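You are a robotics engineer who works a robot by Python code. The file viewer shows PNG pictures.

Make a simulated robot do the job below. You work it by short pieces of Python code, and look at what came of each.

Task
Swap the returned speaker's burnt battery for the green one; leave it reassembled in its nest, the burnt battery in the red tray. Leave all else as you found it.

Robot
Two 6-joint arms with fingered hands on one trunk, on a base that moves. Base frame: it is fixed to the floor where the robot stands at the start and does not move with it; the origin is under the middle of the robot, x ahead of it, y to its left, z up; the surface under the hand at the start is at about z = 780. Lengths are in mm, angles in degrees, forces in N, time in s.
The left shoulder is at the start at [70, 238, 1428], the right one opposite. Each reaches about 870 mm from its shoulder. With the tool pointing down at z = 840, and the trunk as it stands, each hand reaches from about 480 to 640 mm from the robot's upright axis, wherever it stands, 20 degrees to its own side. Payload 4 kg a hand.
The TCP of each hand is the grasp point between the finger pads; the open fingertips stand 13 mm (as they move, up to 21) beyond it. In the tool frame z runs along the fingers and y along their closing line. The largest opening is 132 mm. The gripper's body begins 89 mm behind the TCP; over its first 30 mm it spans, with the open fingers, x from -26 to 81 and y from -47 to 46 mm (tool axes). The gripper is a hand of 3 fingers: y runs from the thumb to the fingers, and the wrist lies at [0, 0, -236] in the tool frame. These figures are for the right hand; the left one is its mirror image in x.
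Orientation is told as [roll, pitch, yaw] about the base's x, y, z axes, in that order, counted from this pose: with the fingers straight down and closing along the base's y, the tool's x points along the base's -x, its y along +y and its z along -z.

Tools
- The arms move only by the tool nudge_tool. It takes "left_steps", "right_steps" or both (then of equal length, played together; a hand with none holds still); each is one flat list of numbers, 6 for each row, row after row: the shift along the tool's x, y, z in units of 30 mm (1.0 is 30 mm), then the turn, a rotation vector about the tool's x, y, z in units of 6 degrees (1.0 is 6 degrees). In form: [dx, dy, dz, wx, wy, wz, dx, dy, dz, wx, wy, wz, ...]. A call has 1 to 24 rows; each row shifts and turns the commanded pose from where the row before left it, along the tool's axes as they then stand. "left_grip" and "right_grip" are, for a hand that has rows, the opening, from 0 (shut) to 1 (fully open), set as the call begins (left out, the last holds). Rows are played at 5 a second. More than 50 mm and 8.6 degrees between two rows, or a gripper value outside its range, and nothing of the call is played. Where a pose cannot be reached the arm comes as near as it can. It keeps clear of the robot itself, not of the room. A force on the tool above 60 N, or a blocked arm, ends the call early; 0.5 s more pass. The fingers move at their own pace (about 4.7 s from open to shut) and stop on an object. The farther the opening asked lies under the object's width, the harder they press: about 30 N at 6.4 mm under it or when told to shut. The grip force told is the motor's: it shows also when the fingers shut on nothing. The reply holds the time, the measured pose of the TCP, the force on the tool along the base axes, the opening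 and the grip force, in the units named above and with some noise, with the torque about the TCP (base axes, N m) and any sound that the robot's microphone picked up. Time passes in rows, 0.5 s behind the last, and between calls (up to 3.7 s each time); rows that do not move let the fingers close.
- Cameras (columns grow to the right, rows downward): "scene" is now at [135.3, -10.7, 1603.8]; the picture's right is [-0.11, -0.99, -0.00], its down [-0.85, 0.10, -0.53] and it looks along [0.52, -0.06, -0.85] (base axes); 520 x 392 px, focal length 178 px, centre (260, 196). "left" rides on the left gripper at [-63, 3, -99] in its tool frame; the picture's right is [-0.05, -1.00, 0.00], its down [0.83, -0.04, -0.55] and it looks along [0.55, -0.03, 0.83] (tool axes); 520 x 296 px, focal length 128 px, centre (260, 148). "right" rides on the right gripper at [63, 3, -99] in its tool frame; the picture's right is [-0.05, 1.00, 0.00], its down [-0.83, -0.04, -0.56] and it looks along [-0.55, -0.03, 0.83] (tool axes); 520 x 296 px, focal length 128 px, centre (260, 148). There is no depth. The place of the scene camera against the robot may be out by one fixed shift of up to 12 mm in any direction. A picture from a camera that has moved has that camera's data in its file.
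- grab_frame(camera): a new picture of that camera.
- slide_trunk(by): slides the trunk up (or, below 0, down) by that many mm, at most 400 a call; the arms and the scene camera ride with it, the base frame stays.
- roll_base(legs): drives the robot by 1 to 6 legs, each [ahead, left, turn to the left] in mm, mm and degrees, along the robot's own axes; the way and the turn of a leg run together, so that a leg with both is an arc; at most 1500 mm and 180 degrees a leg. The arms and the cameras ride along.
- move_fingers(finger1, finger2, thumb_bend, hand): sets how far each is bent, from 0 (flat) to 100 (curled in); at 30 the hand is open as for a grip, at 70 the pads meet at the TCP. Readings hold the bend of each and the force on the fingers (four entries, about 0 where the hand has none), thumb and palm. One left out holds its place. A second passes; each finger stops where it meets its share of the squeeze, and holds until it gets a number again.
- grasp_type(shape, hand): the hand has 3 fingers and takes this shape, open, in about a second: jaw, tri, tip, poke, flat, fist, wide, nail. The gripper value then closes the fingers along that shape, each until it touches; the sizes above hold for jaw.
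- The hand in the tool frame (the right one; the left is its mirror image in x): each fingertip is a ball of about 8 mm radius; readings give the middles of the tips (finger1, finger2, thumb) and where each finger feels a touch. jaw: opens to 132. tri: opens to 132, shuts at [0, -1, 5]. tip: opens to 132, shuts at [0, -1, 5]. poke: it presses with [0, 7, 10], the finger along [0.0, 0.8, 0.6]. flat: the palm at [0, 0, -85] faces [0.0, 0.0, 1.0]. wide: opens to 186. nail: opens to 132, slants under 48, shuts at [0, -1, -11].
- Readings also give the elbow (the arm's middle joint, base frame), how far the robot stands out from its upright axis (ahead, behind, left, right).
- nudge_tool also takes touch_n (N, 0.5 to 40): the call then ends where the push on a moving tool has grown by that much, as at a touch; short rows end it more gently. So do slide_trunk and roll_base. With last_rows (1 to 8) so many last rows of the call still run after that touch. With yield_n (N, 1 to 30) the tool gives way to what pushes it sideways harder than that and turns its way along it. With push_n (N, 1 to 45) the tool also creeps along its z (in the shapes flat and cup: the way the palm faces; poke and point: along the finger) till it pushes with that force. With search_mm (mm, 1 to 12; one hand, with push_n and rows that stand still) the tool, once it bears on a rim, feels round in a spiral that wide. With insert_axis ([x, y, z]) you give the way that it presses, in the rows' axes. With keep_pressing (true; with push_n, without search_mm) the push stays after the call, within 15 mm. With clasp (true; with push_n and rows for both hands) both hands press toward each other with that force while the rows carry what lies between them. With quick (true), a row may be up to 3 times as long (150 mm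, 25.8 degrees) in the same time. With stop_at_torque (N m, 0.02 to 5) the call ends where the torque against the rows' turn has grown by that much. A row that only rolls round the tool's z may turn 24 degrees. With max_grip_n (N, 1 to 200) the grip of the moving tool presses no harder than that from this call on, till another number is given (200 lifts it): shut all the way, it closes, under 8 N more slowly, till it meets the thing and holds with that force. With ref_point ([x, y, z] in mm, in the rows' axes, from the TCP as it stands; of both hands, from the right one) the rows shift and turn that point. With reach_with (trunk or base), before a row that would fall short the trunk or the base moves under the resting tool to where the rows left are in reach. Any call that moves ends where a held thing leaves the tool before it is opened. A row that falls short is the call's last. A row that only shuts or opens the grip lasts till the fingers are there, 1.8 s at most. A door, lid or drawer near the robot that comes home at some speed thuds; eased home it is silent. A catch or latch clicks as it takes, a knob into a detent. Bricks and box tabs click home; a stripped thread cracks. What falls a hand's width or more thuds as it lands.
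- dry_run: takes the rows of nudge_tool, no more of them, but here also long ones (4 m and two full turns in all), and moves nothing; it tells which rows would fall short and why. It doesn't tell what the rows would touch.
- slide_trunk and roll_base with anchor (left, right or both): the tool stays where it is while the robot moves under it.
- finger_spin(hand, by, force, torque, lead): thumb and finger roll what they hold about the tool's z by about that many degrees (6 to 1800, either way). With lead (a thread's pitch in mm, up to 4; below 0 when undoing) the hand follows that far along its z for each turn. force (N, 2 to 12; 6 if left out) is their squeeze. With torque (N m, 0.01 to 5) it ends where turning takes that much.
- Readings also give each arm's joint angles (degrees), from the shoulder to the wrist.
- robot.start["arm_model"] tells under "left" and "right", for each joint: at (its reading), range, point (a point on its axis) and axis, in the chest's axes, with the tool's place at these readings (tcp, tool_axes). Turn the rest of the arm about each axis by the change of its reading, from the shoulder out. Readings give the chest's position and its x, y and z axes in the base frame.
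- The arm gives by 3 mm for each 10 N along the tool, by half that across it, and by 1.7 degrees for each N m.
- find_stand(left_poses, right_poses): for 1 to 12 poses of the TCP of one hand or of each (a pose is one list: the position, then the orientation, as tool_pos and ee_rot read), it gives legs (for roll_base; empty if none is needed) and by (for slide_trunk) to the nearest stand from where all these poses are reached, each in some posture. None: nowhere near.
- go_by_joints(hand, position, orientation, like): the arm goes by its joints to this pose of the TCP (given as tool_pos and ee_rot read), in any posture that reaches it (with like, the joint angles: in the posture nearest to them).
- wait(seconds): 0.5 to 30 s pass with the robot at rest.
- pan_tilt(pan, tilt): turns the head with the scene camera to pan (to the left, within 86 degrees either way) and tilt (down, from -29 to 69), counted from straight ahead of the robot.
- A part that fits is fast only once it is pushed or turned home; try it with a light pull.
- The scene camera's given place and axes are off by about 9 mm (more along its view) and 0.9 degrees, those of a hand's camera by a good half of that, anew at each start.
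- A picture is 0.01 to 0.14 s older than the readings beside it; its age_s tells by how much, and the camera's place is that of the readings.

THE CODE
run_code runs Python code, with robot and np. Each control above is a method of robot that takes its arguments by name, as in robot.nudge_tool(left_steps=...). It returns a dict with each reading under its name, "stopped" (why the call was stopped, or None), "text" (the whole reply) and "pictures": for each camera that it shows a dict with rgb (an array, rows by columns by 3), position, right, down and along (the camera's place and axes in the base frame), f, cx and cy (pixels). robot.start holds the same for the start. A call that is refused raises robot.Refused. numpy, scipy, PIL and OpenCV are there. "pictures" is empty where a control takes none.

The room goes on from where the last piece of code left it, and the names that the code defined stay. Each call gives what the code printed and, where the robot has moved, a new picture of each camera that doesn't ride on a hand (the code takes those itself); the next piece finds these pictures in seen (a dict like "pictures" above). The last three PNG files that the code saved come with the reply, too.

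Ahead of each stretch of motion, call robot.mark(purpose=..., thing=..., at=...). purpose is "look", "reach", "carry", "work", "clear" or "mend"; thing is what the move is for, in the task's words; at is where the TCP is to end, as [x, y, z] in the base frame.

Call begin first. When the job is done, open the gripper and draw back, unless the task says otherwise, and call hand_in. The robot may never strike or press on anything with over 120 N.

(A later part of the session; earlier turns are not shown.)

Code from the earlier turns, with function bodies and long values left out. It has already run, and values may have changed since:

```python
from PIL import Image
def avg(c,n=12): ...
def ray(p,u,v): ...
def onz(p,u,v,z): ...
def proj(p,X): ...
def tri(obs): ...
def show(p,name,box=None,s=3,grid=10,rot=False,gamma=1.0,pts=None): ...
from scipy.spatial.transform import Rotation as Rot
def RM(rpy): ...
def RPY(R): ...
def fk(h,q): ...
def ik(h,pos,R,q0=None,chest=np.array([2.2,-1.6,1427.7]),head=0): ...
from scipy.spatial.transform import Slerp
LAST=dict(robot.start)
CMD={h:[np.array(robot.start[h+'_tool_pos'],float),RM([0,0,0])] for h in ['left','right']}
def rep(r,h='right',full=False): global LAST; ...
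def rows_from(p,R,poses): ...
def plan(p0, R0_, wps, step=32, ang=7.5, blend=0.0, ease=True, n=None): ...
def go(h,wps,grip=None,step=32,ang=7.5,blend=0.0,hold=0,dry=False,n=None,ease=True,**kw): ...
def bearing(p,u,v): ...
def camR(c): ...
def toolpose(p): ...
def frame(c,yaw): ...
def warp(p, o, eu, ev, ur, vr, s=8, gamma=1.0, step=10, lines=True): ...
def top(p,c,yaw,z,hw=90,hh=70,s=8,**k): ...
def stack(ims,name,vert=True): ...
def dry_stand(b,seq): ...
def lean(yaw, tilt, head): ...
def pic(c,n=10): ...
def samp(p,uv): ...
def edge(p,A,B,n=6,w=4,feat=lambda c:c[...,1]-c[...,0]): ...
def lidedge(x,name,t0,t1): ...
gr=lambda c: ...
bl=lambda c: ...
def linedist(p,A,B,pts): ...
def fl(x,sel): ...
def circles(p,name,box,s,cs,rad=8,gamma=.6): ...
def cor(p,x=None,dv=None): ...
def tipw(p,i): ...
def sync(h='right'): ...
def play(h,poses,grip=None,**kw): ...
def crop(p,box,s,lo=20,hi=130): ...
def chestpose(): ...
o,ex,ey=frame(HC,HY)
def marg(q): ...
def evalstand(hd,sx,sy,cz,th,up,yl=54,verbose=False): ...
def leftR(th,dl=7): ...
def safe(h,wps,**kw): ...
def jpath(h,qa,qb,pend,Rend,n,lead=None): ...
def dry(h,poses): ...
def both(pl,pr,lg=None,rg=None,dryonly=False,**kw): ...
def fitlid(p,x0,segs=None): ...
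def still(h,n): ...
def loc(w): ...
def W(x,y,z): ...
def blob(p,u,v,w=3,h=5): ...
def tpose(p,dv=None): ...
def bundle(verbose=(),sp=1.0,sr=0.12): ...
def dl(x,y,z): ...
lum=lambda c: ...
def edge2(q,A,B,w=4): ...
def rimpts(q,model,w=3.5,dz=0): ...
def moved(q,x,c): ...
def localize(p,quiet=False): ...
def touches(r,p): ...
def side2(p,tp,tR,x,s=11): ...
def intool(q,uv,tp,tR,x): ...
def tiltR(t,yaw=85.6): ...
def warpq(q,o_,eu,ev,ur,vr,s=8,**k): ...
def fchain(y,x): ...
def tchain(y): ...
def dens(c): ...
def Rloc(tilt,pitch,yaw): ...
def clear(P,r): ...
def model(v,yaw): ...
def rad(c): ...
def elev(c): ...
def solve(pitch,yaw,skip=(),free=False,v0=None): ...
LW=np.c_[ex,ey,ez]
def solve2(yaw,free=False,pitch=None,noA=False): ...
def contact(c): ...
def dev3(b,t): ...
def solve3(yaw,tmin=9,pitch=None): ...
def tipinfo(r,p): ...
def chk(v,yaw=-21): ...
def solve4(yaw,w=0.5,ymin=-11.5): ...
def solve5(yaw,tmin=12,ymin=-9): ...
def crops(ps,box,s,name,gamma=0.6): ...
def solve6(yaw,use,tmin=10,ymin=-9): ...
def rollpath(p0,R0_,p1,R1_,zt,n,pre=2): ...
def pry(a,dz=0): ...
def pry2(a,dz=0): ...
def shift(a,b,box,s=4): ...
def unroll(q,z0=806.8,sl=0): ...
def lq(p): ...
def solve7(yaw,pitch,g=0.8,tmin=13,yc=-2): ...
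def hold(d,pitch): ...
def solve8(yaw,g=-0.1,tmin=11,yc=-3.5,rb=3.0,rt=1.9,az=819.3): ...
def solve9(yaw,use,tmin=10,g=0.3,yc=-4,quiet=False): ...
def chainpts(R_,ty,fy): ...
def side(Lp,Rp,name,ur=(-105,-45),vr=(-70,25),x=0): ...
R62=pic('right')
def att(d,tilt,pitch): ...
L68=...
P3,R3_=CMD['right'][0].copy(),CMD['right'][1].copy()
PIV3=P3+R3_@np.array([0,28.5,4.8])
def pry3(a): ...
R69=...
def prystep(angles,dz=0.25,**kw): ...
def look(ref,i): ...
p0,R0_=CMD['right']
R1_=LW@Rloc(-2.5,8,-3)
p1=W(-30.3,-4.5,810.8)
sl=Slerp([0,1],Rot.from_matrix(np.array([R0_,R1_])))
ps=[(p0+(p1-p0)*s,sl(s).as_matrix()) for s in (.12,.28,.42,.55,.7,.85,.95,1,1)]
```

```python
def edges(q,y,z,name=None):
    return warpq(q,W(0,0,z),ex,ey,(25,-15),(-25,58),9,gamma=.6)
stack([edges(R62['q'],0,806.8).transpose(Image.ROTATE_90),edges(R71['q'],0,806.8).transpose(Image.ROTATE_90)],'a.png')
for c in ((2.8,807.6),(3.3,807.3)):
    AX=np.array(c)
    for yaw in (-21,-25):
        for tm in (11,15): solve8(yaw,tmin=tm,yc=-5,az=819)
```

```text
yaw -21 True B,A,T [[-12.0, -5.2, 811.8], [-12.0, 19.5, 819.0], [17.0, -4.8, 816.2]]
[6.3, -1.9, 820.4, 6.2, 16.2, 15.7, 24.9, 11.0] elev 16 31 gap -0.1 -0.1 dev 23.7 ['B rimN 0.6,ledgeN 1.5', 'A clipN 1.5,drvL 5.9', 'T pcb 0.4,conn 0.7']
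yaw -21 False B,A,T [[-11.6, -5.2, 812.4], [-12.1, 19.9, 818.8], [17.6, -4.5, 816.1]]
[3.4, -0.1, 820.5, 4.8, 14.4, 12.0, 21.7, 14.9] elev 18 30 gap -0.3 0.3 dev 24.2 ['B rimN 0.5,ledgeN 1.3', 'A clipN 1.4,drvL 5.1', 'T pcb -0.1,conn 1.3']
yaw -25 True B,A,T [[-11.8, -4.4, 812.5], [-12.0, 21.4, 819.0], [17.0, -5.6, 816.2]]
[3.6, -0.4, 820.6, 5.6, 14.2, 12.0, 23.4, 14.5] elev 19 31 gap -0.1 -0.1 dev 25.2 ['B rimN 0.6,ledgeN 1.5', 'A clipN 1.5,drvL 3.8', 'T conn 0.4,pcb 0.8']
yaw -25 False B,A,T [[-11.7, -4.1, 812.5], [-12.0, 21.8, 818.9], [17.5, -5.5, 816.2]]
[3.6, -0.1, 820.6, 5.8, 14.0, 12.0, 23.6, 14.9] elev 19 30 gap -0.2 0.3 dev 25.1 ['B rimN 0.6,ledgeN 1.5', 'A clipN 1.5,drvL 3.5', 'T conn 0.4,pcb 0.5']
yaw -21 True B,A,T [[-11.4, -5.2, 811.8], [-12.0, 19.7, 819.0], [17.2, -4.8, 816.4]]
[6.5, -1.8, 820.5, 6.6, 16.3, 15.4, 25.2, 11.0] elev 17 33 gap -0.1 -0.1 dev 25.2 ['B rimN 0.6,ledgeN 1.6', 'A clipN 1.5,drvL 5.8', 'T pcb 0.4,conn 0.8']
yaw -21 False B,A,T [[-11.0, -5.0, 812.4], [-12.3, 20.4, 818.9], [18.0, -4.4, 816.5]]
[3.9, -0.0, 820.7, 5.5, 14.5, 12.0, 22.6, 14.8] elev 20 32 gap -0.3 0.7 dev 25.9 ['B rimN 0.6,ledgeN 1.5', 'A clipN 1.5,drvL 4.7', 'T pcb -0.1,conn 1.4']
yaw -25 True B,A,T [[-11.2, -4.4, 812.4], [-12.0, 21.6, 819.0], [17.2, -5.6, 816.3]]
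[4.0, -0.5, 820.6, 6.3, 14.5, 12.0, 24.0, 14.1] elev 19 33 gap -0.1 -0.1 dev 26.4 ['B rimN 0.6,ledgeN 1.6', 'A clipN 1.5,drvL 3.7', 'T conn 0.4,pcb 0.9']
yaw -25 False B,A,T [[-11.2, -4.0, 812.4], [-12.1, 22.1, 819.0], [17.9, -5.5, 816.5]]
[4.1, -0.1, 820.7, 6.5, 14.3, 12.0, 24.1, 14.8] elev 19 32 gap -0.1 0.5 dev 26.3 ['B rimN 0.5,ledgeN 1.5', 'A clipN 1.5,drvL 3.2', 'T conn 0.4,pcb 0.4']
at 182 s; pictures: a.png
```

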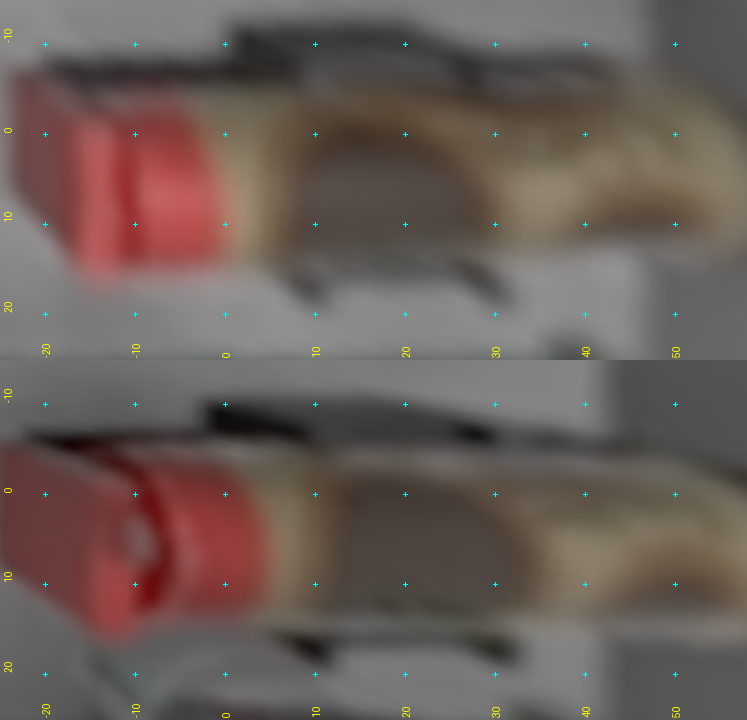

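```python
AX=np.array([2.8,807.6])
p0,R0_=CMD['right'];TT=np.array([0,-48.5,4.2]);PT=p0+R0_@TT;print(loc(PT))
ps=[att((0.2,0,0.3),-0.8,8),att((0.2,0,0),1.0,8),att((0,0,-1.0),1.6,8),att((0,0,-1.6),1.6,8),att((-0.3,0,-1.6),0.2,8),att((-1.0,0,-1.4),-1.8,8),att((-1.7,0,-1.1),-3.8,8),att((-2.2,0,-0.9),-5,8)]
if dry('right',ps):
    r=play('right',ps);Rx=pic('right');localize(Rx);tipinfo(r,Rx);touches(r,Rx)
    r=play('right',still('right',7),max_grip_n=27);look(L68,72)
```

```text
[ 17.9  -6.1 804.2]
8 rows; max 2.0 mm 2.0 deg; every row is in reach
right fingertips at the last pose, as now bent (base frame): [[449.0, -169.0, 808.0], [451.0, -145.0, 810.0], [528.0, -167.0, 804.0]]
t 183.4 stopped: stopped in row 4 (right hand): the held thing left the tool; the commanded pose is now the measured one
   tool_pos=[483.3, -160.6, 808.3] | ee_rot=[-2.1, -8.0, 82.7] | contact_force=[1.9, -0.4, 1.0] | torque=[-0.01, -0.03, -0.01] | finger_gap=60.0 | grip_force=2.1 | finger forces=[1.5, 2.0, 0.0, 0.0, 4.6, 0.0] | fingertips=[[11.5, 29.8, 4.9], [-11.7, 30.5, 6.1], [-1.0, -48.7, 3.5]] | joint angles=[27.1, -6.5, 0.0, 83.2, 1.7, -106.8, -169.1]
   > left_touch: [[-11.3, 54.4, 4.8], [12.7, 56.5, 4.8], [-0.5, -54.0, 5.3]]
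   > right_touch: [[11.0, 22.5, 6.2], [-12.0, 24.1, 6.1], [-0.8, -42.5, 3.6]]
   > right joints allow a turn about the tool's z of: [340.0, 0.0]
   > stopped in row 4 (right hand): the held thing left the tool; the commanded pose is now the measured one
sync [ 483.8 -159.1  809.6] [-2.31, -8.02, 82.67]
cam tool [ 483.9 -159.2  809.5] [-2.33, -8.02, 82.67] minus reading [0.6 1.4 1.2] minus cmd [ 0.  -0.  -0.1]
tcp local [-29.66, -1.79, 807.8] rpy [-2.17, -7.32, 83.32] n 58 med 0.13 shift [-0.07, 0.43, -1.71, -0.67, 0.24, 0.67] cmd local [-29.6  -2.2 809.6]
  B [-59.6 -11.4 800.4] elev -7 gap 47.3
  A [-59.5  11.8 802.1] elev -5 gap 47.0
  T [ 19.1  -2.3 806.3] elev -5 gap -0.3
  touch local [-52.2 -11.  799.4]
  touch local [-53.1  11.8 802.4]
  touch local [ 13.   -2.2 805.9]
t 187.1 stopped: None
   tool_pos=[483.3, -160.7, 807.8] | ee_rot=[-2.1, -8.0, 82.7] | contact_force=[1.6, 0.7, 0.3] | torque=[0.0, 0.01, -0.05] | finger_gap=58.9 | grip_force=27.2 | finger forces=[13.0, 12.7, 0.1, 0.0, 26.5, 0.0] | fingertips=[[12.0, 28.9, 5.0], [-11.5, 29.9, 4.4], [0.2, -46.5, 4.0]] | joint angles=[27.1, -6.5, 0.0, 83.1, 1.7, -106.7, -169.1]
   > left_mean force: [-0.33, 0.58, 0.16]
   > left_touch: [[-10.9, 54.5, 4.4], [11.8, 56.2, 4.4], [-0.2, -53.1, 4.7]]
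   > right_mean force: [1.11, -0.34, 0.72]
   > right_touch: [[10.9, 23.0, 5.3], [-13.3, 23.7, 4.6], [-0.1, -41.7, 3.7]]
   > right joints allow a turn about the tool's z of: [340.0, 0.0]
cam tool [ 483.8 -159.3  809. ] [-2.28, -8.01, 82.63] minus reading [0.5 1.4 1.2] minus cmd [-0.  -0.1 -0.5]
tcp local [-29.64, -1.76, 807.11] rpy [-2.3, -7.29, 83.33] n 58 med 0.17 shift [-0.02, 0.54, -1.93, -0.72, 0.07, 0.69] cmd local [-29.6  -2.2 809.6]
  B [-58.7 -11.9 799.5] elev -8 gap 46.5
  A [-58.9  11.4 803. ] elev -4 gap 46.4
  T [ 17.   -3.3 805. ] elev -11 gap -2.3
  touch local [-52.7 -11.  799.6]
  touch local [-52.6  12.9 803.3]
  touch local [ 12.2  -2.8 805.1]
red [-0.18, -0.41, 0.92] mid [-0.03, -0.45, 0.94] rib [-0.27, -0.13, 0.96]
at 187 s; pictures: scene, l.png, r.png, ul.png
```

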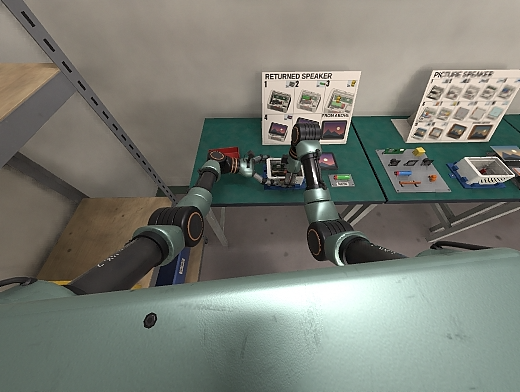

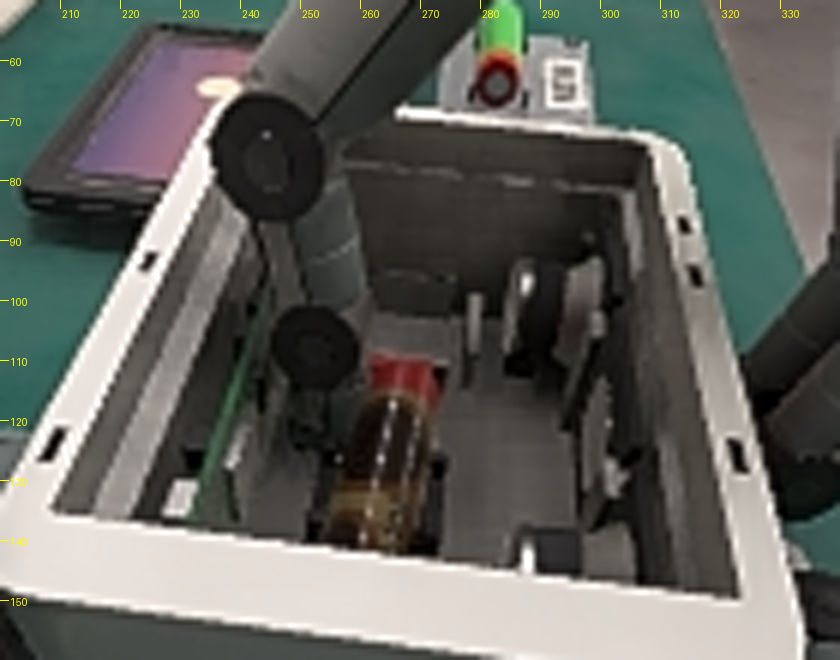

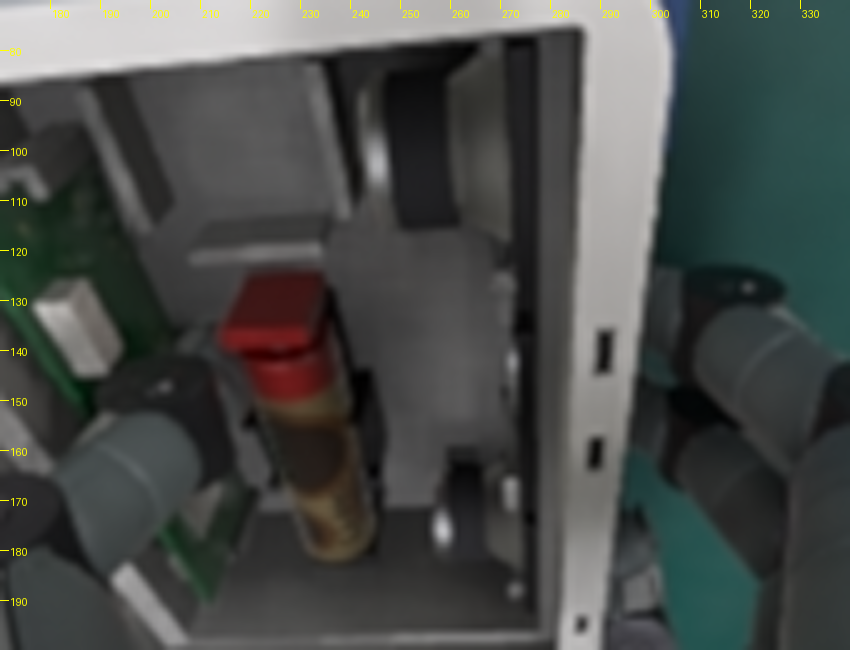

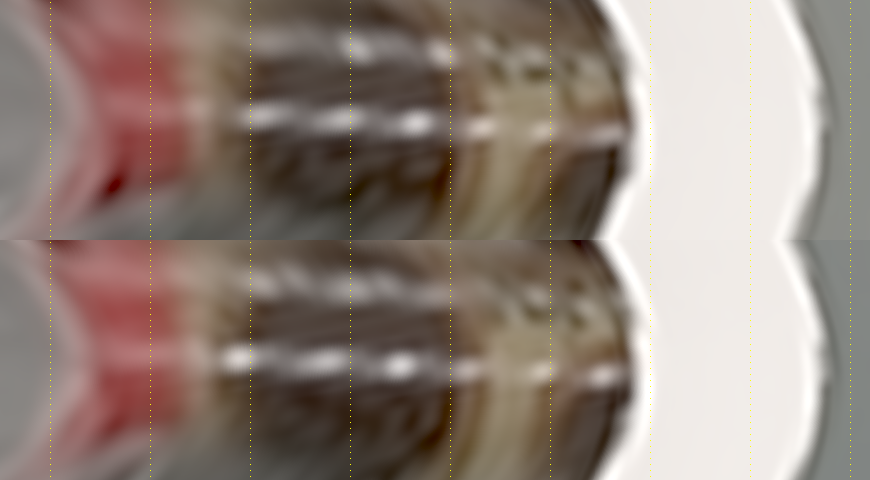

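```python
CMD['right']=[W(-29.6,-4.3,807.5),RM([-2.1,-8.0,82.7])];p0,R0_=CMD['right']
R1_=LW@Rloc(-1.8,8,-3);p1=W(-23.6,-4.5,810.6)
sl=Slerp([0,1],Rot.from_matrix(np.array([R0_,R1_])))
ps=[(np.r_[(p0+(p1-p0)*a)[:2],p0[2]+(p1[2]-p0[2])*s],sl(s).as_matrix()) for a,s in ((.5,.05),(.95,.25),(1,.55),(1,.85),(1,1),(1,1))]
if dry('right',ps):
    r=play('right',ps,grip=0.5);look(L68,73)
```

```text
6 rows; max 3.0 mm 1.3 deg; every row is in reach
right fingertips at the last pose, as now bent (base frame): [[458.0, -169.0, 806.0], [460.0, -145.0, 809.0], [535.0, -167.0, 806.0]]
t 188.8 stopped: None
   tool_pos=[485.0, -161.0, 811.4] | ee_rot=[1.3, -8.1, 82.1] | contact_force=[-13.6, 1.1, 3.0] | torque=[-0.06, -0.57, -0.06] | finger_gap=62.7 | grip_force=0.0 | finger forces=[0.1, 0.0, 0.0, 0.0, 25.5, 0.1] | fingertips=[[12.1, 32.2, 5.5], [-12.1, 33.3, 4.7], [0.0, -48.2, 4.4]] | joint angles=[30.5, -5.9, 0.0, 78.3, 3.2, -108.7, -168.1]
   > left_touch: [[-10.7, 55.4, 5.0], [12.0, 57.2, 4.7], [0.4, -52.0, 4.0]]
   > right_touch: [-, -, [0.2, -61.8, -17.9]]
   > right joints allow a turn about the tool's z of: [340.0, 0.0]
cam tool [ 486.  -159.4  812.5] [1.18, -8.02, 82.24] minus reading [1.  1.6 1.1] minus cmd [-3.6  2.5  1.9]
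tcp local [-28.81, -1.8, 810.51] rpy [0.69, -7.26, 82.75] n 56 med 0.16 shift [-1.41, 0.59, -2.0, -0.82, -0.38, 0.45] cmd local [-23.6  -4.5 810.6]
  B [-61.5 -11.7 803.9] elev -3 gap 49.0
  A [-61.6  12.2 807.8] elev 0 gap 48.9
  T [ 19.3  -3.3 805.6] elev -7 gap -0.1
  touch local [ 33.   -6.9 827.5]
red [-1.25, -0.49, 0.89] mid [-1.04, -0.76, 0.92] rib [-1.22, 0.02, 0.87]
at 189 s; pictures: scene, l.png, r.png, ul.png
```

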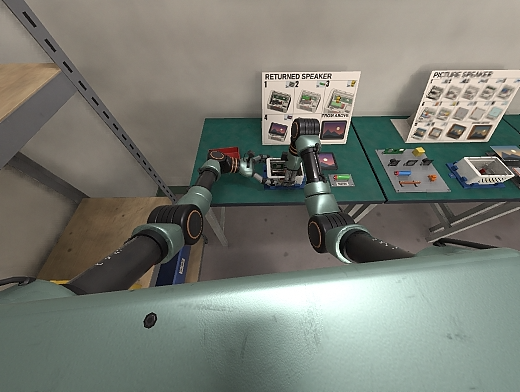

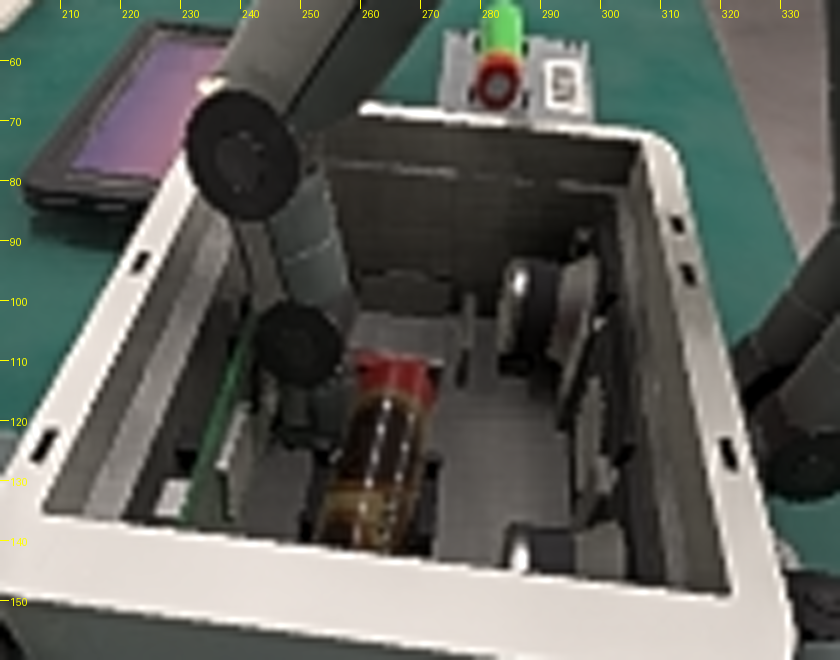

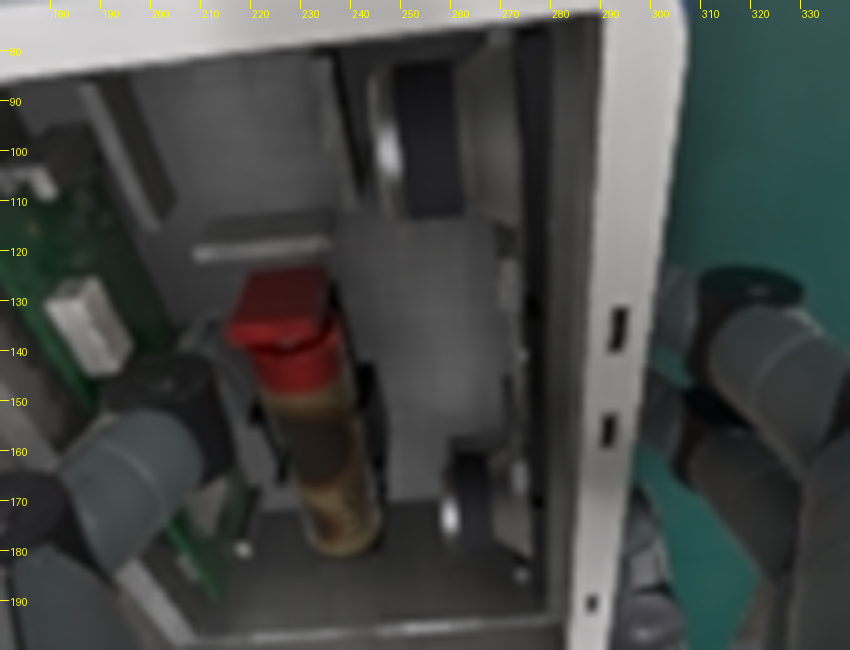

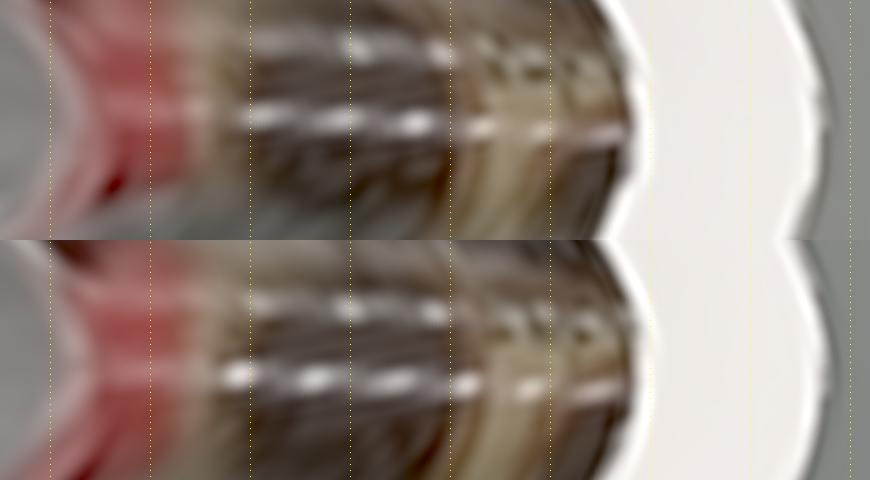

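```python
p0,R0_=CMD['right'];R1_=LW@Rloc(-4.2,8,-3);p1=W(-29.6,-4.5,812.6)
sl=Slerp([0,1],Rot.from_matrix(np.array([R0_,R1_])))
ps=[(np.r_[(p0+(p1-p0)*a)[:2],p0[2]+(p1[2]-p0[2])*s],sl(s).as_matrix()) for a,s in ((.6,.2),(1,.65),(1,1))]
r=play('right',ps)
r=play('right',still('right',4),grip=0.36,max_grip_n=27)
def prystep(angles,dz=0.25,**kw):
    P,R=CMD['right'][0].copy(),CMD['right'][1].copy();PV=P+R@np.array([0,29.5,4.8]);out=[]
    for a in angles:
        Q=Rot.from_rotvec(-ey*np.radians(a)).as_matrix();out.append((PV+Q@(P-PV)+dl(0.1*a,0,-dz*a),Q@R))
    r=play('right',out,**kw)
    if r['stopped']: CMD['right'][1]=RM(r['right_ee_rot'])
    return r
r=prystep([1,2.2,3.4,4.6,5.8,7,8.2,9.4,10.4,11],dz=.15)
if r['stopped']:
    left=r['right_ee_rot'][0]+7.0
    if left>1: r=prystep(list(np.linspace(0,left,int(left/1.2)+2)[1:]),dz=.15)
look(L68,74)
```

```text
t 189.9 stopped: None
   tool_pos=[479.7, -160.8, 812.6] | ee_rot=[4.1, -7.9, 82.2] | contact_force=[-9.9, 0.2, 2.3] | torque=[-0.05, -0.41, -0.01] | finger_gap=64.0 | grip_force=0.1 | finger forces=[0.0, 0.0, 0.1, 0.0, 20.0, 0.1] | fingertips=[[12.1, 32.2, 5.5], [-12.1, 33.3, 4.7], [0.3, -52.8, 2.6]] | joint angles=[31.6, -5.6, 0.0, 76.7, 4.0, -110.9, -168.0]
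   > left_touch: [[-10.4, 55.5, 5.3], [12.6, 56.8, 4.3], [-0.5, -51.8, 5.1]]
   > right_touch: [-, -, [-0.8, -65.4, -19.7]]
   > right joints allow a turn about the tool's z of: [340.0, 0.0]
t 191.2 stopped: None
   tool_pos=[484.0, -161.3, 813.7] | ee_rot=[3.6, -7.9, 82.2] | contact_force=[1.6, -0.7, 1.6] | torque=[-0.09, -0.51, -0.05] | finger_gap=59.9 | grip_force=27.2 | finger forces=[10.4, 10.2, 0.0, 0.1, 39.6, 0.1] | fingertips=[[12.5, 28.1, 4.1], [-12.2, 28.3, 3.6], [-0.4, -47.8, 3.2]] | joint angles=[31.9, -5.6, 0.0, 76.6, 3.9, -110.5, -168.0]
   > left_mean force: [0.56, 0.22, 0.5]
   > left_touch: [[-10.8, 55.8, 5.6], [12.7, 56.7, 4.9], [0.3, -52.1, 4.7]]
   > right_mean force: [-1.49, 0.1, 1.65]
   > right_touch: [[11.1, 23.0, 3.7], [-11.4, 24.6, 3.4], [-0.7, -41.7, 4.1]]
   > right joints allow a turn about the tool's z of: [340.0, 0.0]
t 192.9 stopped: stopped in row 5 (right hand): the held thing left the tool; the commanded pose is now the measured one
   tool_pos=[483.3, -162.4, 813.3] | ee_rot=[0.7, -7.9, 82.6] | contact_force=[2.8, -0.6, 0.1] | torque=[0.05, 0.34, -0.08] | finger_gap=60.3 | grip_force=27.0 | finger forces=[11.5, 11.8, 0.0, 0.0, 26.5, 0.0] | fingertips=[[12.5, 28.1, 4.1], [-12.2, 28.3, 3.6], [-0.4, -47.8, 3.2]] | joint angles=[29.4, -6.2, 0.0, 80.6, 2.6, -109.1, -168.6]
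   > left_touch: [[-10.3, 55.0, 4.9], [11.8, 56.3, 4.9], [-0.4, -52.5, 5.0]]
   > right_touch: [[11.0, 22.7, 4.2], [-11.9, 23.2, 3.7], [-0.2, -42.2, 3.4]]
   > right joints allow a turn about the tool's z of: [340.0, 0.0]
   > stopped in row 5 (right hand): the held thing left the tool; the commanded pose is now the measured one
sync [ 483.6 -159.4  813.7] [0.39, -7.9, 82.57]
t 195.2 stopped: None
   tool_pos=[481.6, -161.4, 815.0] | ee_rot=[-7.3, -7.9, 83.8] | contact_force=[1.6, -0.5, -0.5] | torque=[0.06, 0.3, -0.02] | finger_gap=59.3 | grip_force=27.0 | finger forces=[12.3, 11.4, 0.0, 0.0, 22.4, 0.0] | fingertips=[[12.5, 28.1, 4.1], [-12.2, 28.3, 3.6], [0.0, -47.0, 3.7]] | joint angles=[23.6, -7.5, 0.0, 89.6, -0.2, -104.7, -170.7]
   > left_touch: [[-11.7, 55.4, 5.0], [12.1, 56.0, 5.5], [-0.6, -53.6, 5.3]]
   > right_touch: [[10.5, 23.8, 4.5], [-11.9, 24.2, 5.4], [0.3, -42.2, 4.9]]
   > right joints allow a turn about the tool's z of: [340.0, 0.0]
cam tool [ 482.  -160.6  816.8] [-7.6, -8.05, 83.9] minus reading [0.4 0.8 1.8] minus cmd [-1.6 -1.1  0.3]
tcp local [-30.53, -5.31, 816.25] rpy [-6.34, -8.0, 84.3] n 80 med 0.10 shift [0.68, -1.62, -0.51, 0.07, 1.25, 0.58] cmd local [-29.8  -2.5 816.4]
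  B [-58.2 -16.2 807.4] elev -0 gap 45.5
  A [-58.    8.2 811.3] elev 3 gap 45.4
  T [ 16.6  -6.3 817.7] elev 36 gap 0.4
  touch local [-53.9 -14.3 807.8]
  touch local [-53.8   8.  809.9]
  touch local [ 11.9  -6.3 816. ]
red [-0.1, -2.84, 0.86] mid [-0.01, -3.52, 0.81] rib [-0.59, -0.39, 0.88]
at 199 s; pictures: scene, l.png, r.png, ul.png
```

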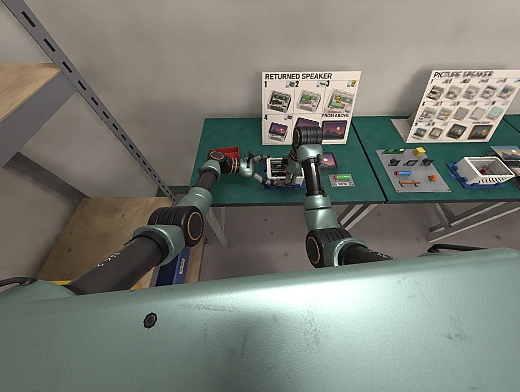

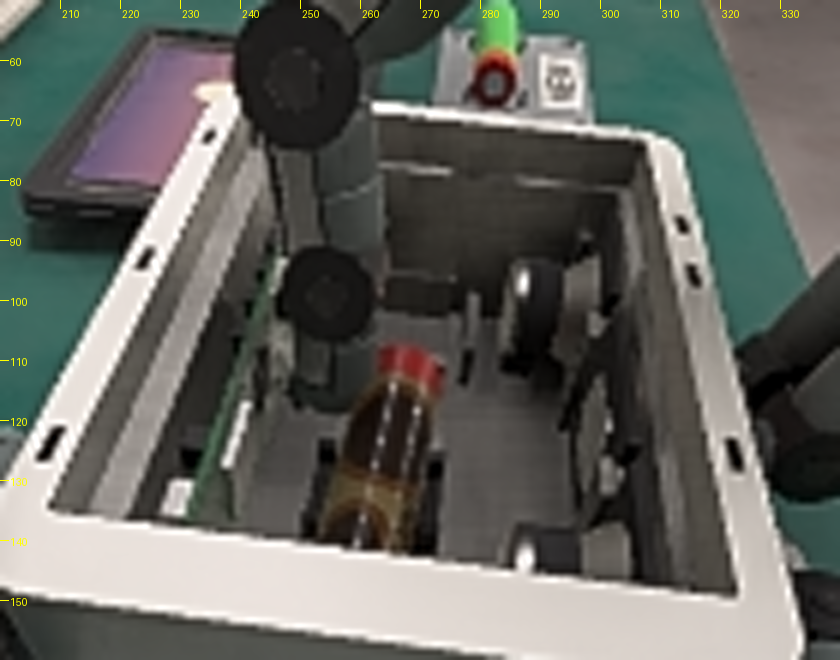

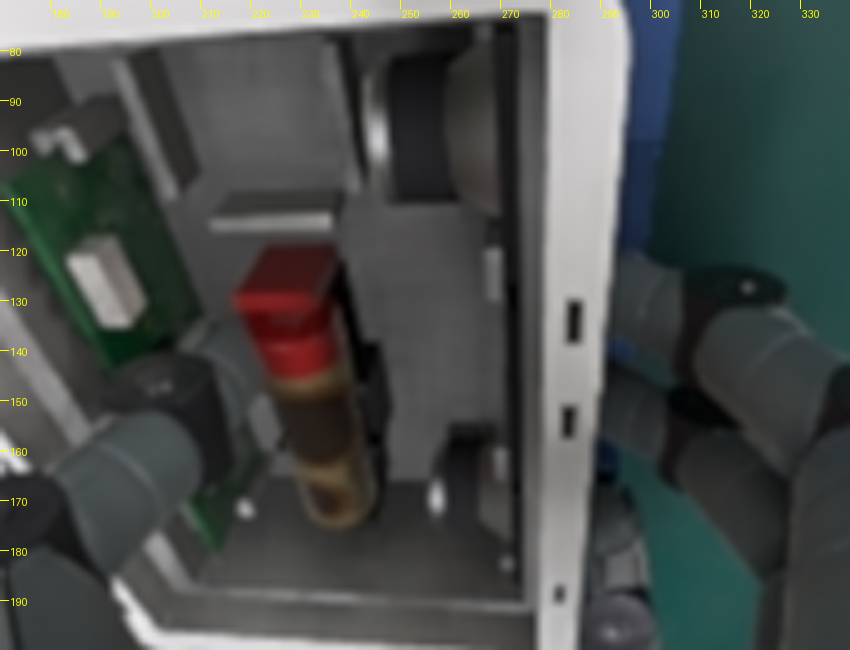

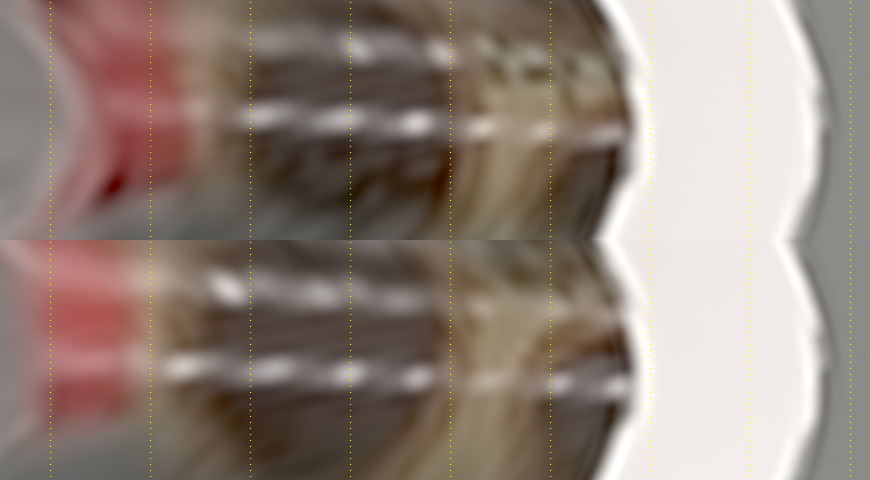

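```python
AX=np.array([2.2,811.7])
CMD['right']=[W(-31.4,-5.2,816.7),RM([-7.8,-7.9,83.8])];p0,R0_=CMD['right']
TT=np.array([0,-50,4.2]);PT=W(0,0,0);print(loc(p0+R0_@TT))
def att(d,tilt,pitch=8):
    R=LW@Rloc(tilt,pitch,-2.5);return (PT+dl(*d)-R@TT,R)
ps=[att((19.3,-6.8,819.2),7.8),att((20,-6.8,817.5),6.5),att((20.2,-6.8,814.5),5),att((20.2,-6.8,811),4),att((20.2,-6.8,807.5),3.5),att((20,-6.8,805.6),3)]
if dry('right',ps):
    r=play('right',ps,grip=0.52);look(L74,75)
```

```text
[ 18.7  -6.9 819.3]
6 rows; max 3.1 mm 1.5 deg; every row is in reach
right fingertips at the last pose, as now bent (base frame): [[454.0, -168.0, 800.0], [456.0, -144.0, 804.0], [530.0, -166.0, 806.0]]
t 202.5 stopped: None
   tool_pos=[483.7, -160.3, 807.3] | ee_rot=[-2.9, -8.6, 82.8] | contact_force=[-1.6, -0.4, 0.8] | torque=[0.01, -0.08, -0.01] | finger_gap=65.3 | grip_force=0.0 | finger forces=[0.0, 0.0, 0.0, 0.0, 2.2, 0.1] | fingertips=[[11.7, 32.6, 3.5], [-12.1, 33.7, 4.1], [-0.1, -49.7, 3.3]] | joint angles=[26.6, -6.3, 0.0, 83.8, 2.4, -105.9, -169.1]
   > left_touch: [[-10.7, 54.7, 4.9], [12.4, 56.3, 5.0], [0.1, -53.1, 5.6]]
   > right_touch: [-, -, [0.1, -63.1, -18.3]]
   > right joints allow a turn about the tool's z of: [340.0, 0.0]
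cam tool [ 483.4 -160.1  807.6] [-3.07, -8.69, 82.76] minus reading [-0.3  0.2  0.3] minus cmd [0.3 1.7 0.2]
tcp local [-28.94, -4.4, 807.96] rpy [-2.9, -8.9, 83.16] n 74 med 0.09 shift [0.93, -1.34, 0.31, 0.23, 0.14, 0.43] cmd local [-30.1  -4.9 807.5]
  B [-61.7 -13.9 801.1] elev -9 gap 49.3
  A [-61.9   9.7 804.1] elev -7 gap 49.0
  T [ 20.8  -6.  807.2] elev -14 gap 2.5
  touch local [ 33.  -10.1 829.1]
red [-0.1, -0.17, 0.96] mid [-0.08, 0.06, 0.98] rib [-0.17, 0.14, 0.94]
at 202 s; pictures: scene, l.png, r.png, ul.png
```

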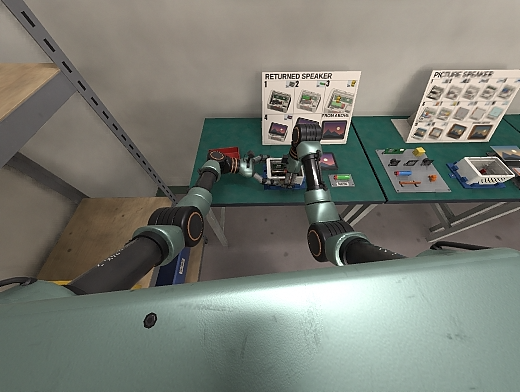

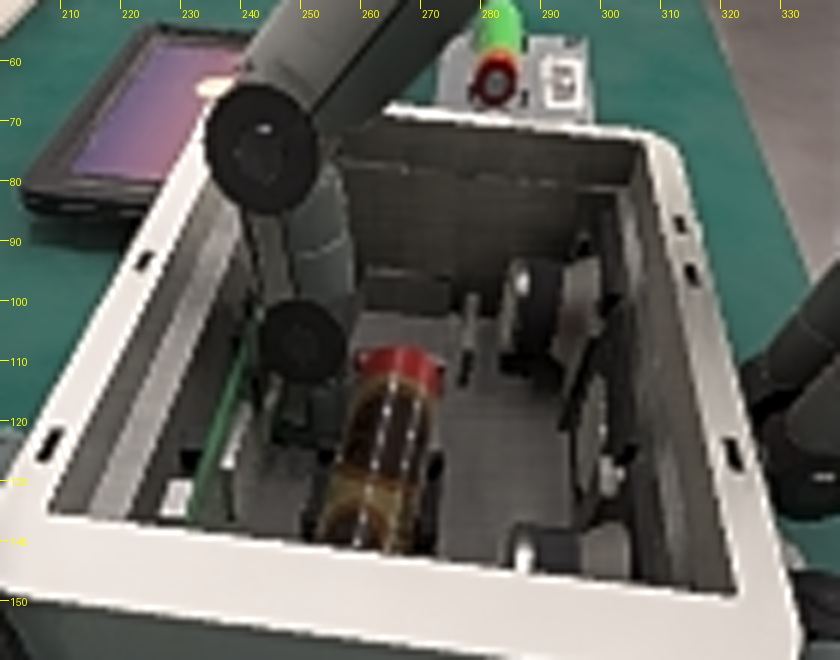

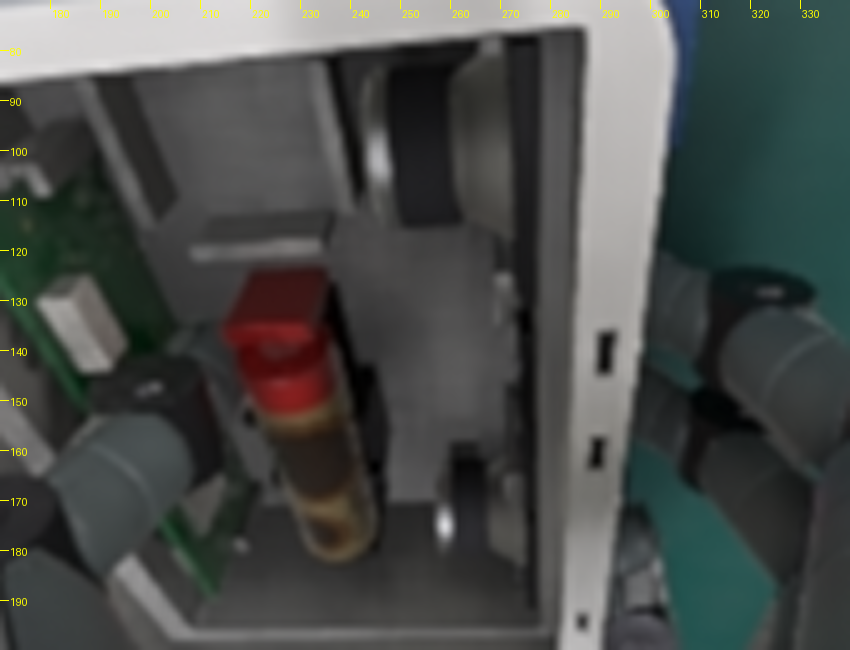

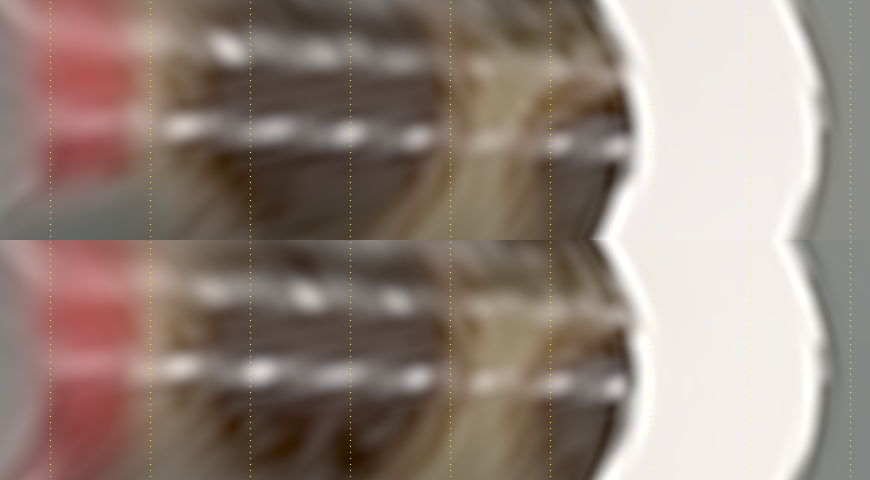

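```python
ps=[att((18.8,-6.8,805.2),1.2),att((17.6,-6.8,805.2),-1.4),att((16.8,-6.8,805.2),-3.4),att((16.6,-6.8,805.2),-4.2)]
r=play('right',ps)
r=play('right',still('right',6),grip=0.385,max_grip_n=22)
r=prystep([1,2.2,3.4,4.6,5.8,7,8.2,9.4,10],dz=.15)
if r['stopped']:
    left=r['right_ee_rot'][0]+5.0
    if left>1: r=prystep(list(np.linspace(0,left,int(left/1.2)+2)[1:]),dz=.15)
look(L75,76)
```

```text
t 203.6 stopped: None
   tool_pos=[481.4, -160.6, 813.4] | ee_rot=[4.0, -8.1, 82.8] | contact_force=[-1.7, 1.2, 1.2] | torque=[-0.05, -0.22, 0.01] | finger_gap=66.3 | grip_force=0.1 | finger forces=[0.0, 0.0, 0.0, 0.0, 11.1, 0.0] | fingertips=[[11.7, 32.6, 3.5], [-12.1, 33.7, 4.1], [0.6, -50.8, 3.8]] | joint angles=[31.6, -5.6, 0.0, 77.0, 4.1, -111.0, -168.5]
   > left_touch: [[-11.1, 55.9, 4.5], [12.2, 55.9, 5.1], [-0.5, -53.2, 4.7]]
   > right_touch: [-, -, [-0.2, -63.8, -20.0]]
   > right joints allow a turn about the tool's z of: [340.0, 0.0]
t 205.4 stopped: None
   tool_pos=[483.1, -161.9, 814.2] | ee_rot=[3.9, -8.0, 82.7] | contact_force=[4.3, -0.6, 0.2] | torque=[-0.04, -0.18, -0.03] | finger_gap=59.5 | grip_force=21.8 | finger forces=[7.0, 7.5, 0.0, 0.1, 32.2, 0.1] | fingertips=[[11.9, 29.3, 4.1], [-12.5, 29.7, 4.0], [-0.4, -47.0, 4.5]] | joint angles=[31.8, -5.5, 0.0, 76.7, 4.2, -110.8, -168.5]
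   > left_mean force: [-0.79, 0.08, 0.04]
   > left_touch: [[-10.9, 54.7, 5.0], [11.8, 56.0, 5.0], [-0.1, -52.9, 4.7]]
   > right_mean force: [2.59, 0.01, 0.14]
   > right_touch: [[11.4, 22.9, 3.5], [-11.3, 24.4, 4.5], [0.2, -40.9, 0.3]]
   > right joints allow a turn about the tool's z of: [340.0, 0.0]
t 207.3 stopped: stopped in row 6 (right hand): the held thing left the tool; the commanded pose is now the measured one
   tool_pos=[482.9, -162.3, 814.7] | ee_rot=[-0.4, -8.5, 83.4] | contact_force=[4.2, 0.5, -1.2] | torque=[0.04, 0.36, -0.07] | finger_gap=59.7 | grip_force=22.2 | finger forces=[8.8, 8.7, 0.1, 0.2, 21.3, 0.0] | fingertips=[[11.9, 29.3, 4.1], [-12.5, 29.7, 4.0], [-0.2, -46.3, 4.7]] | joint angles=[28.6, -5.9, 0.0, 81.9, 3.2, -108.7, -169.4]
   > left_touch: [[-10.8, 53.8, 4.9], [11.2, 54.5, 5.3], [0.3, -53.3, 5.2]]
   > right_touch: [[10.9, 23.3, 4.0], [-12.0, 23.1, 4.0], [0.7, -41.6, 0.4]]
   > right joints allow a turn about the tool's z of: [340.0, 0.0]
   > stopped in row 6 (right hand): the held thing left the tool; the commanded pose is now the measured one
sync [ 482.7 -160.1  814.5] [-0.59, -8.39, 83.49]
t 208.6 stopped: None
   tool_pos=[483.0, -161.9, 814.3] | ee_rot=[-4.3, -8.3, 83.9] | contact_force=[5.6, 0.1, -3.6] | torque=[0.07, 0.74, -0.03] | finger_gap=60.3 | grip_force=22.4 | finger forces=[9.2, 8.5, 0.1, 0.1, 24.1, 0.0] | fingertips=[[11.9, 29.3, 4.1], [-12.0, 28.7, 4.3], [0.2, -48.1, 3.9]] | joint angles=[25.6, -6.7, 0.0, 86.5, 1.5, -106.3, -170.4]
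   > left_touch: [[-10.7, 53.9, 5.6], [11.6, 55.5, 5.5], [-0.3, -54.0, 4.5]]
   > right_touch: [[10.9, 23.9, 3.8], [-12.4, 23.8, 3.4], [0.0, -41.1, 1.7]]
   > right joints allow a turn about the tool's z of: [340.0, 0.0]
cam tool [ 482.5 -161.2  815.3] [-4.6, -8.34, 84.03] minus reading [-0.5  0.7  1. ] minus cmd [-0.1 -1.2 -0.8]
tcp local [-29.57, -4.29, 810.95] rpy [-1.67, -9.42, 84.42] n 57 med 0.12 shift [1.14, -0.02, -4.39, 1.36, 2.77, 0.85] cmd local [-30.7  -3.2 816.1]
  B [-58.9 -14.8 804.1] elev -7 gap 46.1
  A [-57.9   8.8 807.8] elev -4 gap 44.8
  T [ 18.6  -4.8 808.5] elev -11 gap 0.0
  touch local [-53.5 -13.9 804.7]
  touch local [-53.1   9.  808.9]
  touch local [ 11.6  -4.8 810.5]
red [1.06, -1.08, 0.97] mid [1.0, -1.24, 0.94] rib [0.88, -1.25, 0.87]
at 212 s; pictures: scene, l.png, r.png, ul.png
```

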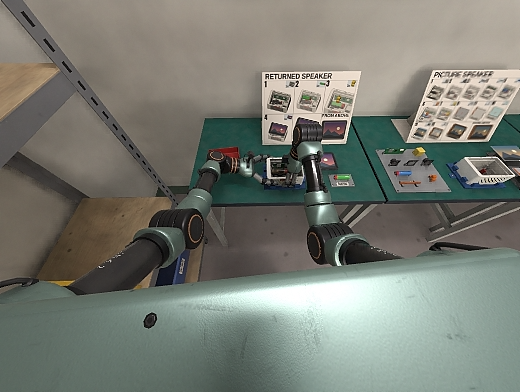

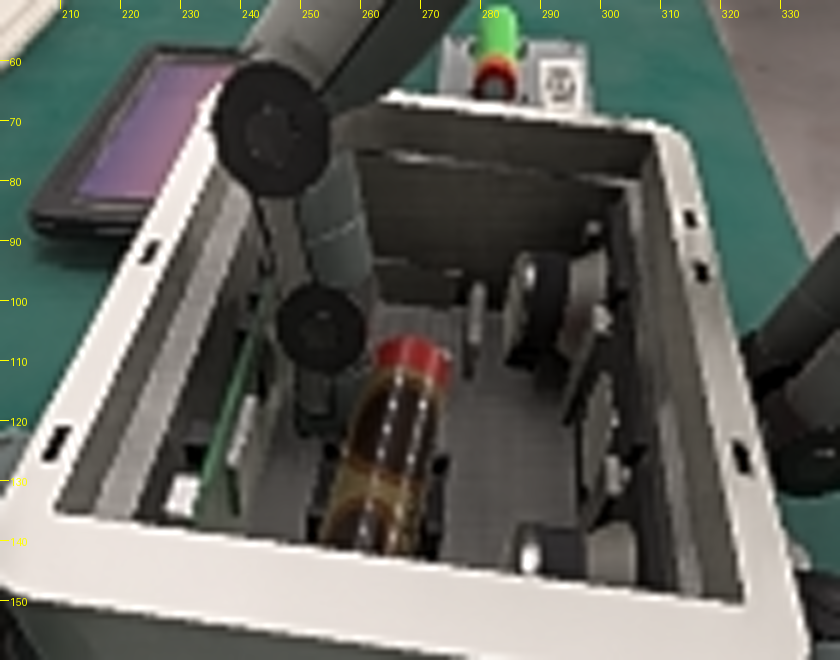

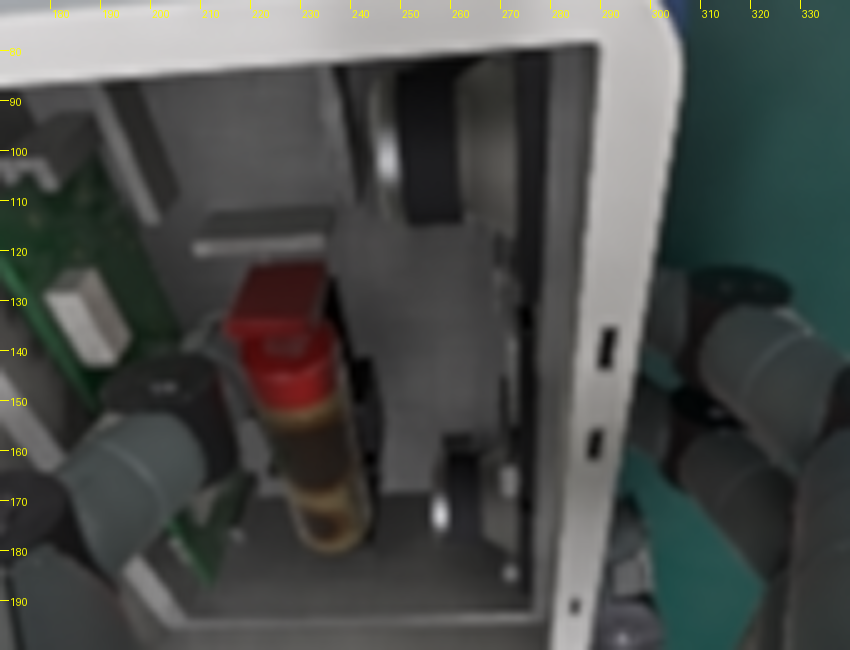

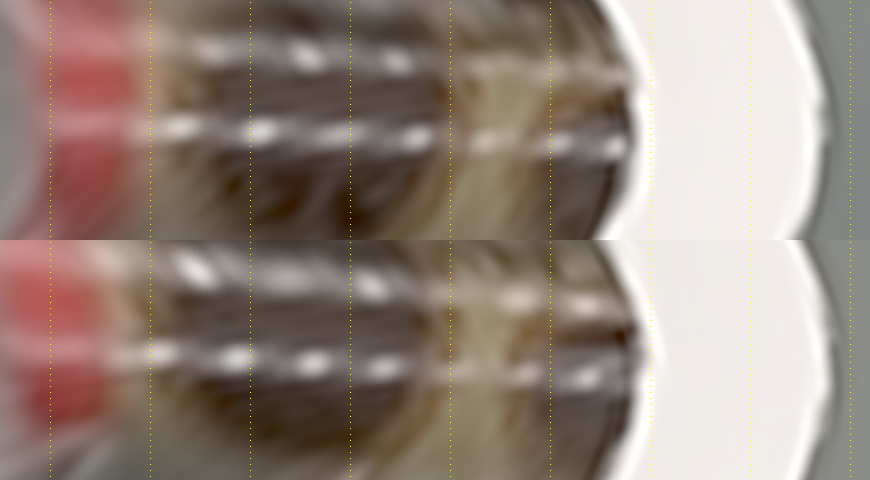

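```python
p0,R0_=CMD['right'];PV=p0+R0_@np.array([0,29.5,4.8]);ps=[]
for a in (-1.5,-3.2,-4.8,-6):
    Q=Rot.from_rotvec(-ey*np.radians(a)).as_matrix();ps.append((PV+Q@(p0-PV)+dl(-0.1*a,0,-0.05*a),Q@R0_))
robot.mark(purpose='clear',thing='burnt battery',at=ps[-1][0].tolist())
r=play('right',ps)
if r['stopped']: CMD['right'][1]=RM(r['right_ee_rot'])
r=play('right',still('right',2),grip=0.52)
look(L75,77)
```

```text
t 213.8 stopped: None
   tool_pos=[482.5, -161.5, 812.8] | ee_rot=[0.4, -8.3, 83.2] | contact_force=[1.3, -0.8, 0.5] | torque=[0.02, 0.03, 0.04] | finger_gap=58.6 | grip_force=21.7 | finger forces=[9.3, 8.3, 0.0, 0.0, 19.5, 0.1] | fingertips=[[11.4, 29.8, 4.8], [-11.7, 31.0, 4.9], [-0.5, -44.7, 4.7]] | joint angles=[29.3, -5.8, 0.0, 80.7, 3.4, -108.9, -169.3]
   > left_touch: [[-11.2, 54.0, 5.0], [12.0, 55.7, 5.0], [-0.3, -53.8, 5.2]]
   > right_touch: [[10.7, 23.9, 4.8], [-12.5, 25.5, 4.5], [-0.9, -38.9, -0.7]]
   > right joints allow a turn about the tool's z of: [340.0, 0.0]
t 215.1 stopped: None
   tool_pos=[481.6, -161.8, 813.2] | ee_rot=[0.2, -8.2, 83.3] | contact_force=[-2.4, 0.0, -0.5] | torque=[-0.05, -0.05, -0.06] | finger_gap=66.5 | grip_force=0.0 | finger forces=[0.0, 0.1, 0.1, 0.0, 4.7, 0.0] | fingertips=[[11.9, 34.7, 5.3], [-12.1, 34.6, 5.9], [0.5, -49.5, 3.9]] | joint angles=[29.0, -5.9, 0.0, 81.1, 3.2, -108.8, -169.2]
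   > left_mean force: [0.94, 0.7, -1.83]
   > left_touch: [[-11.1, 54.8, 5.4], [12.4, 55.9, 5.2], [-0.3, -53.9, 4.9]]
   > right_mean force: [-0.17, -0.96, -0.45]
   > right_touch: [-, -, [-0.3, -62.8, -18.1]]
   > right joints allow a turn about the tool's z of: [340.0, 0.0]
cam tool [ 481.6 -159.8  812.7] [0.05, -8.31, 83.26] minus reading [-0.   2.  -0.5] minus cmd [-2.3  0.3 -0.6]
tcp local [-30.52, -5.16, 812.2] rpy [1.57, -7.94, 83.42] n 74 med 0.12 shift [1.07, -2.21, -0.53, -0.19, 1.54, 0.38] cmd local [-29.5  -3.2 813.4]
  B [-65.7 -15.2 806.3] elev -5 gap 52.6
  A [-64.8   8.6 809. ] elev -2 gap 51.6
  T [ 18.8  -6.5 806.9] elev -16 gap 0.6
  touch local [ 32.7  -9.2 828.5]
red [0.86, -0.63, 0.92] mid [0.76, -0.58, 0.89] rib [0.33, 0.26, 0.88]
at 215 s; pictures: scene, l.png, r.png, ul.png
```

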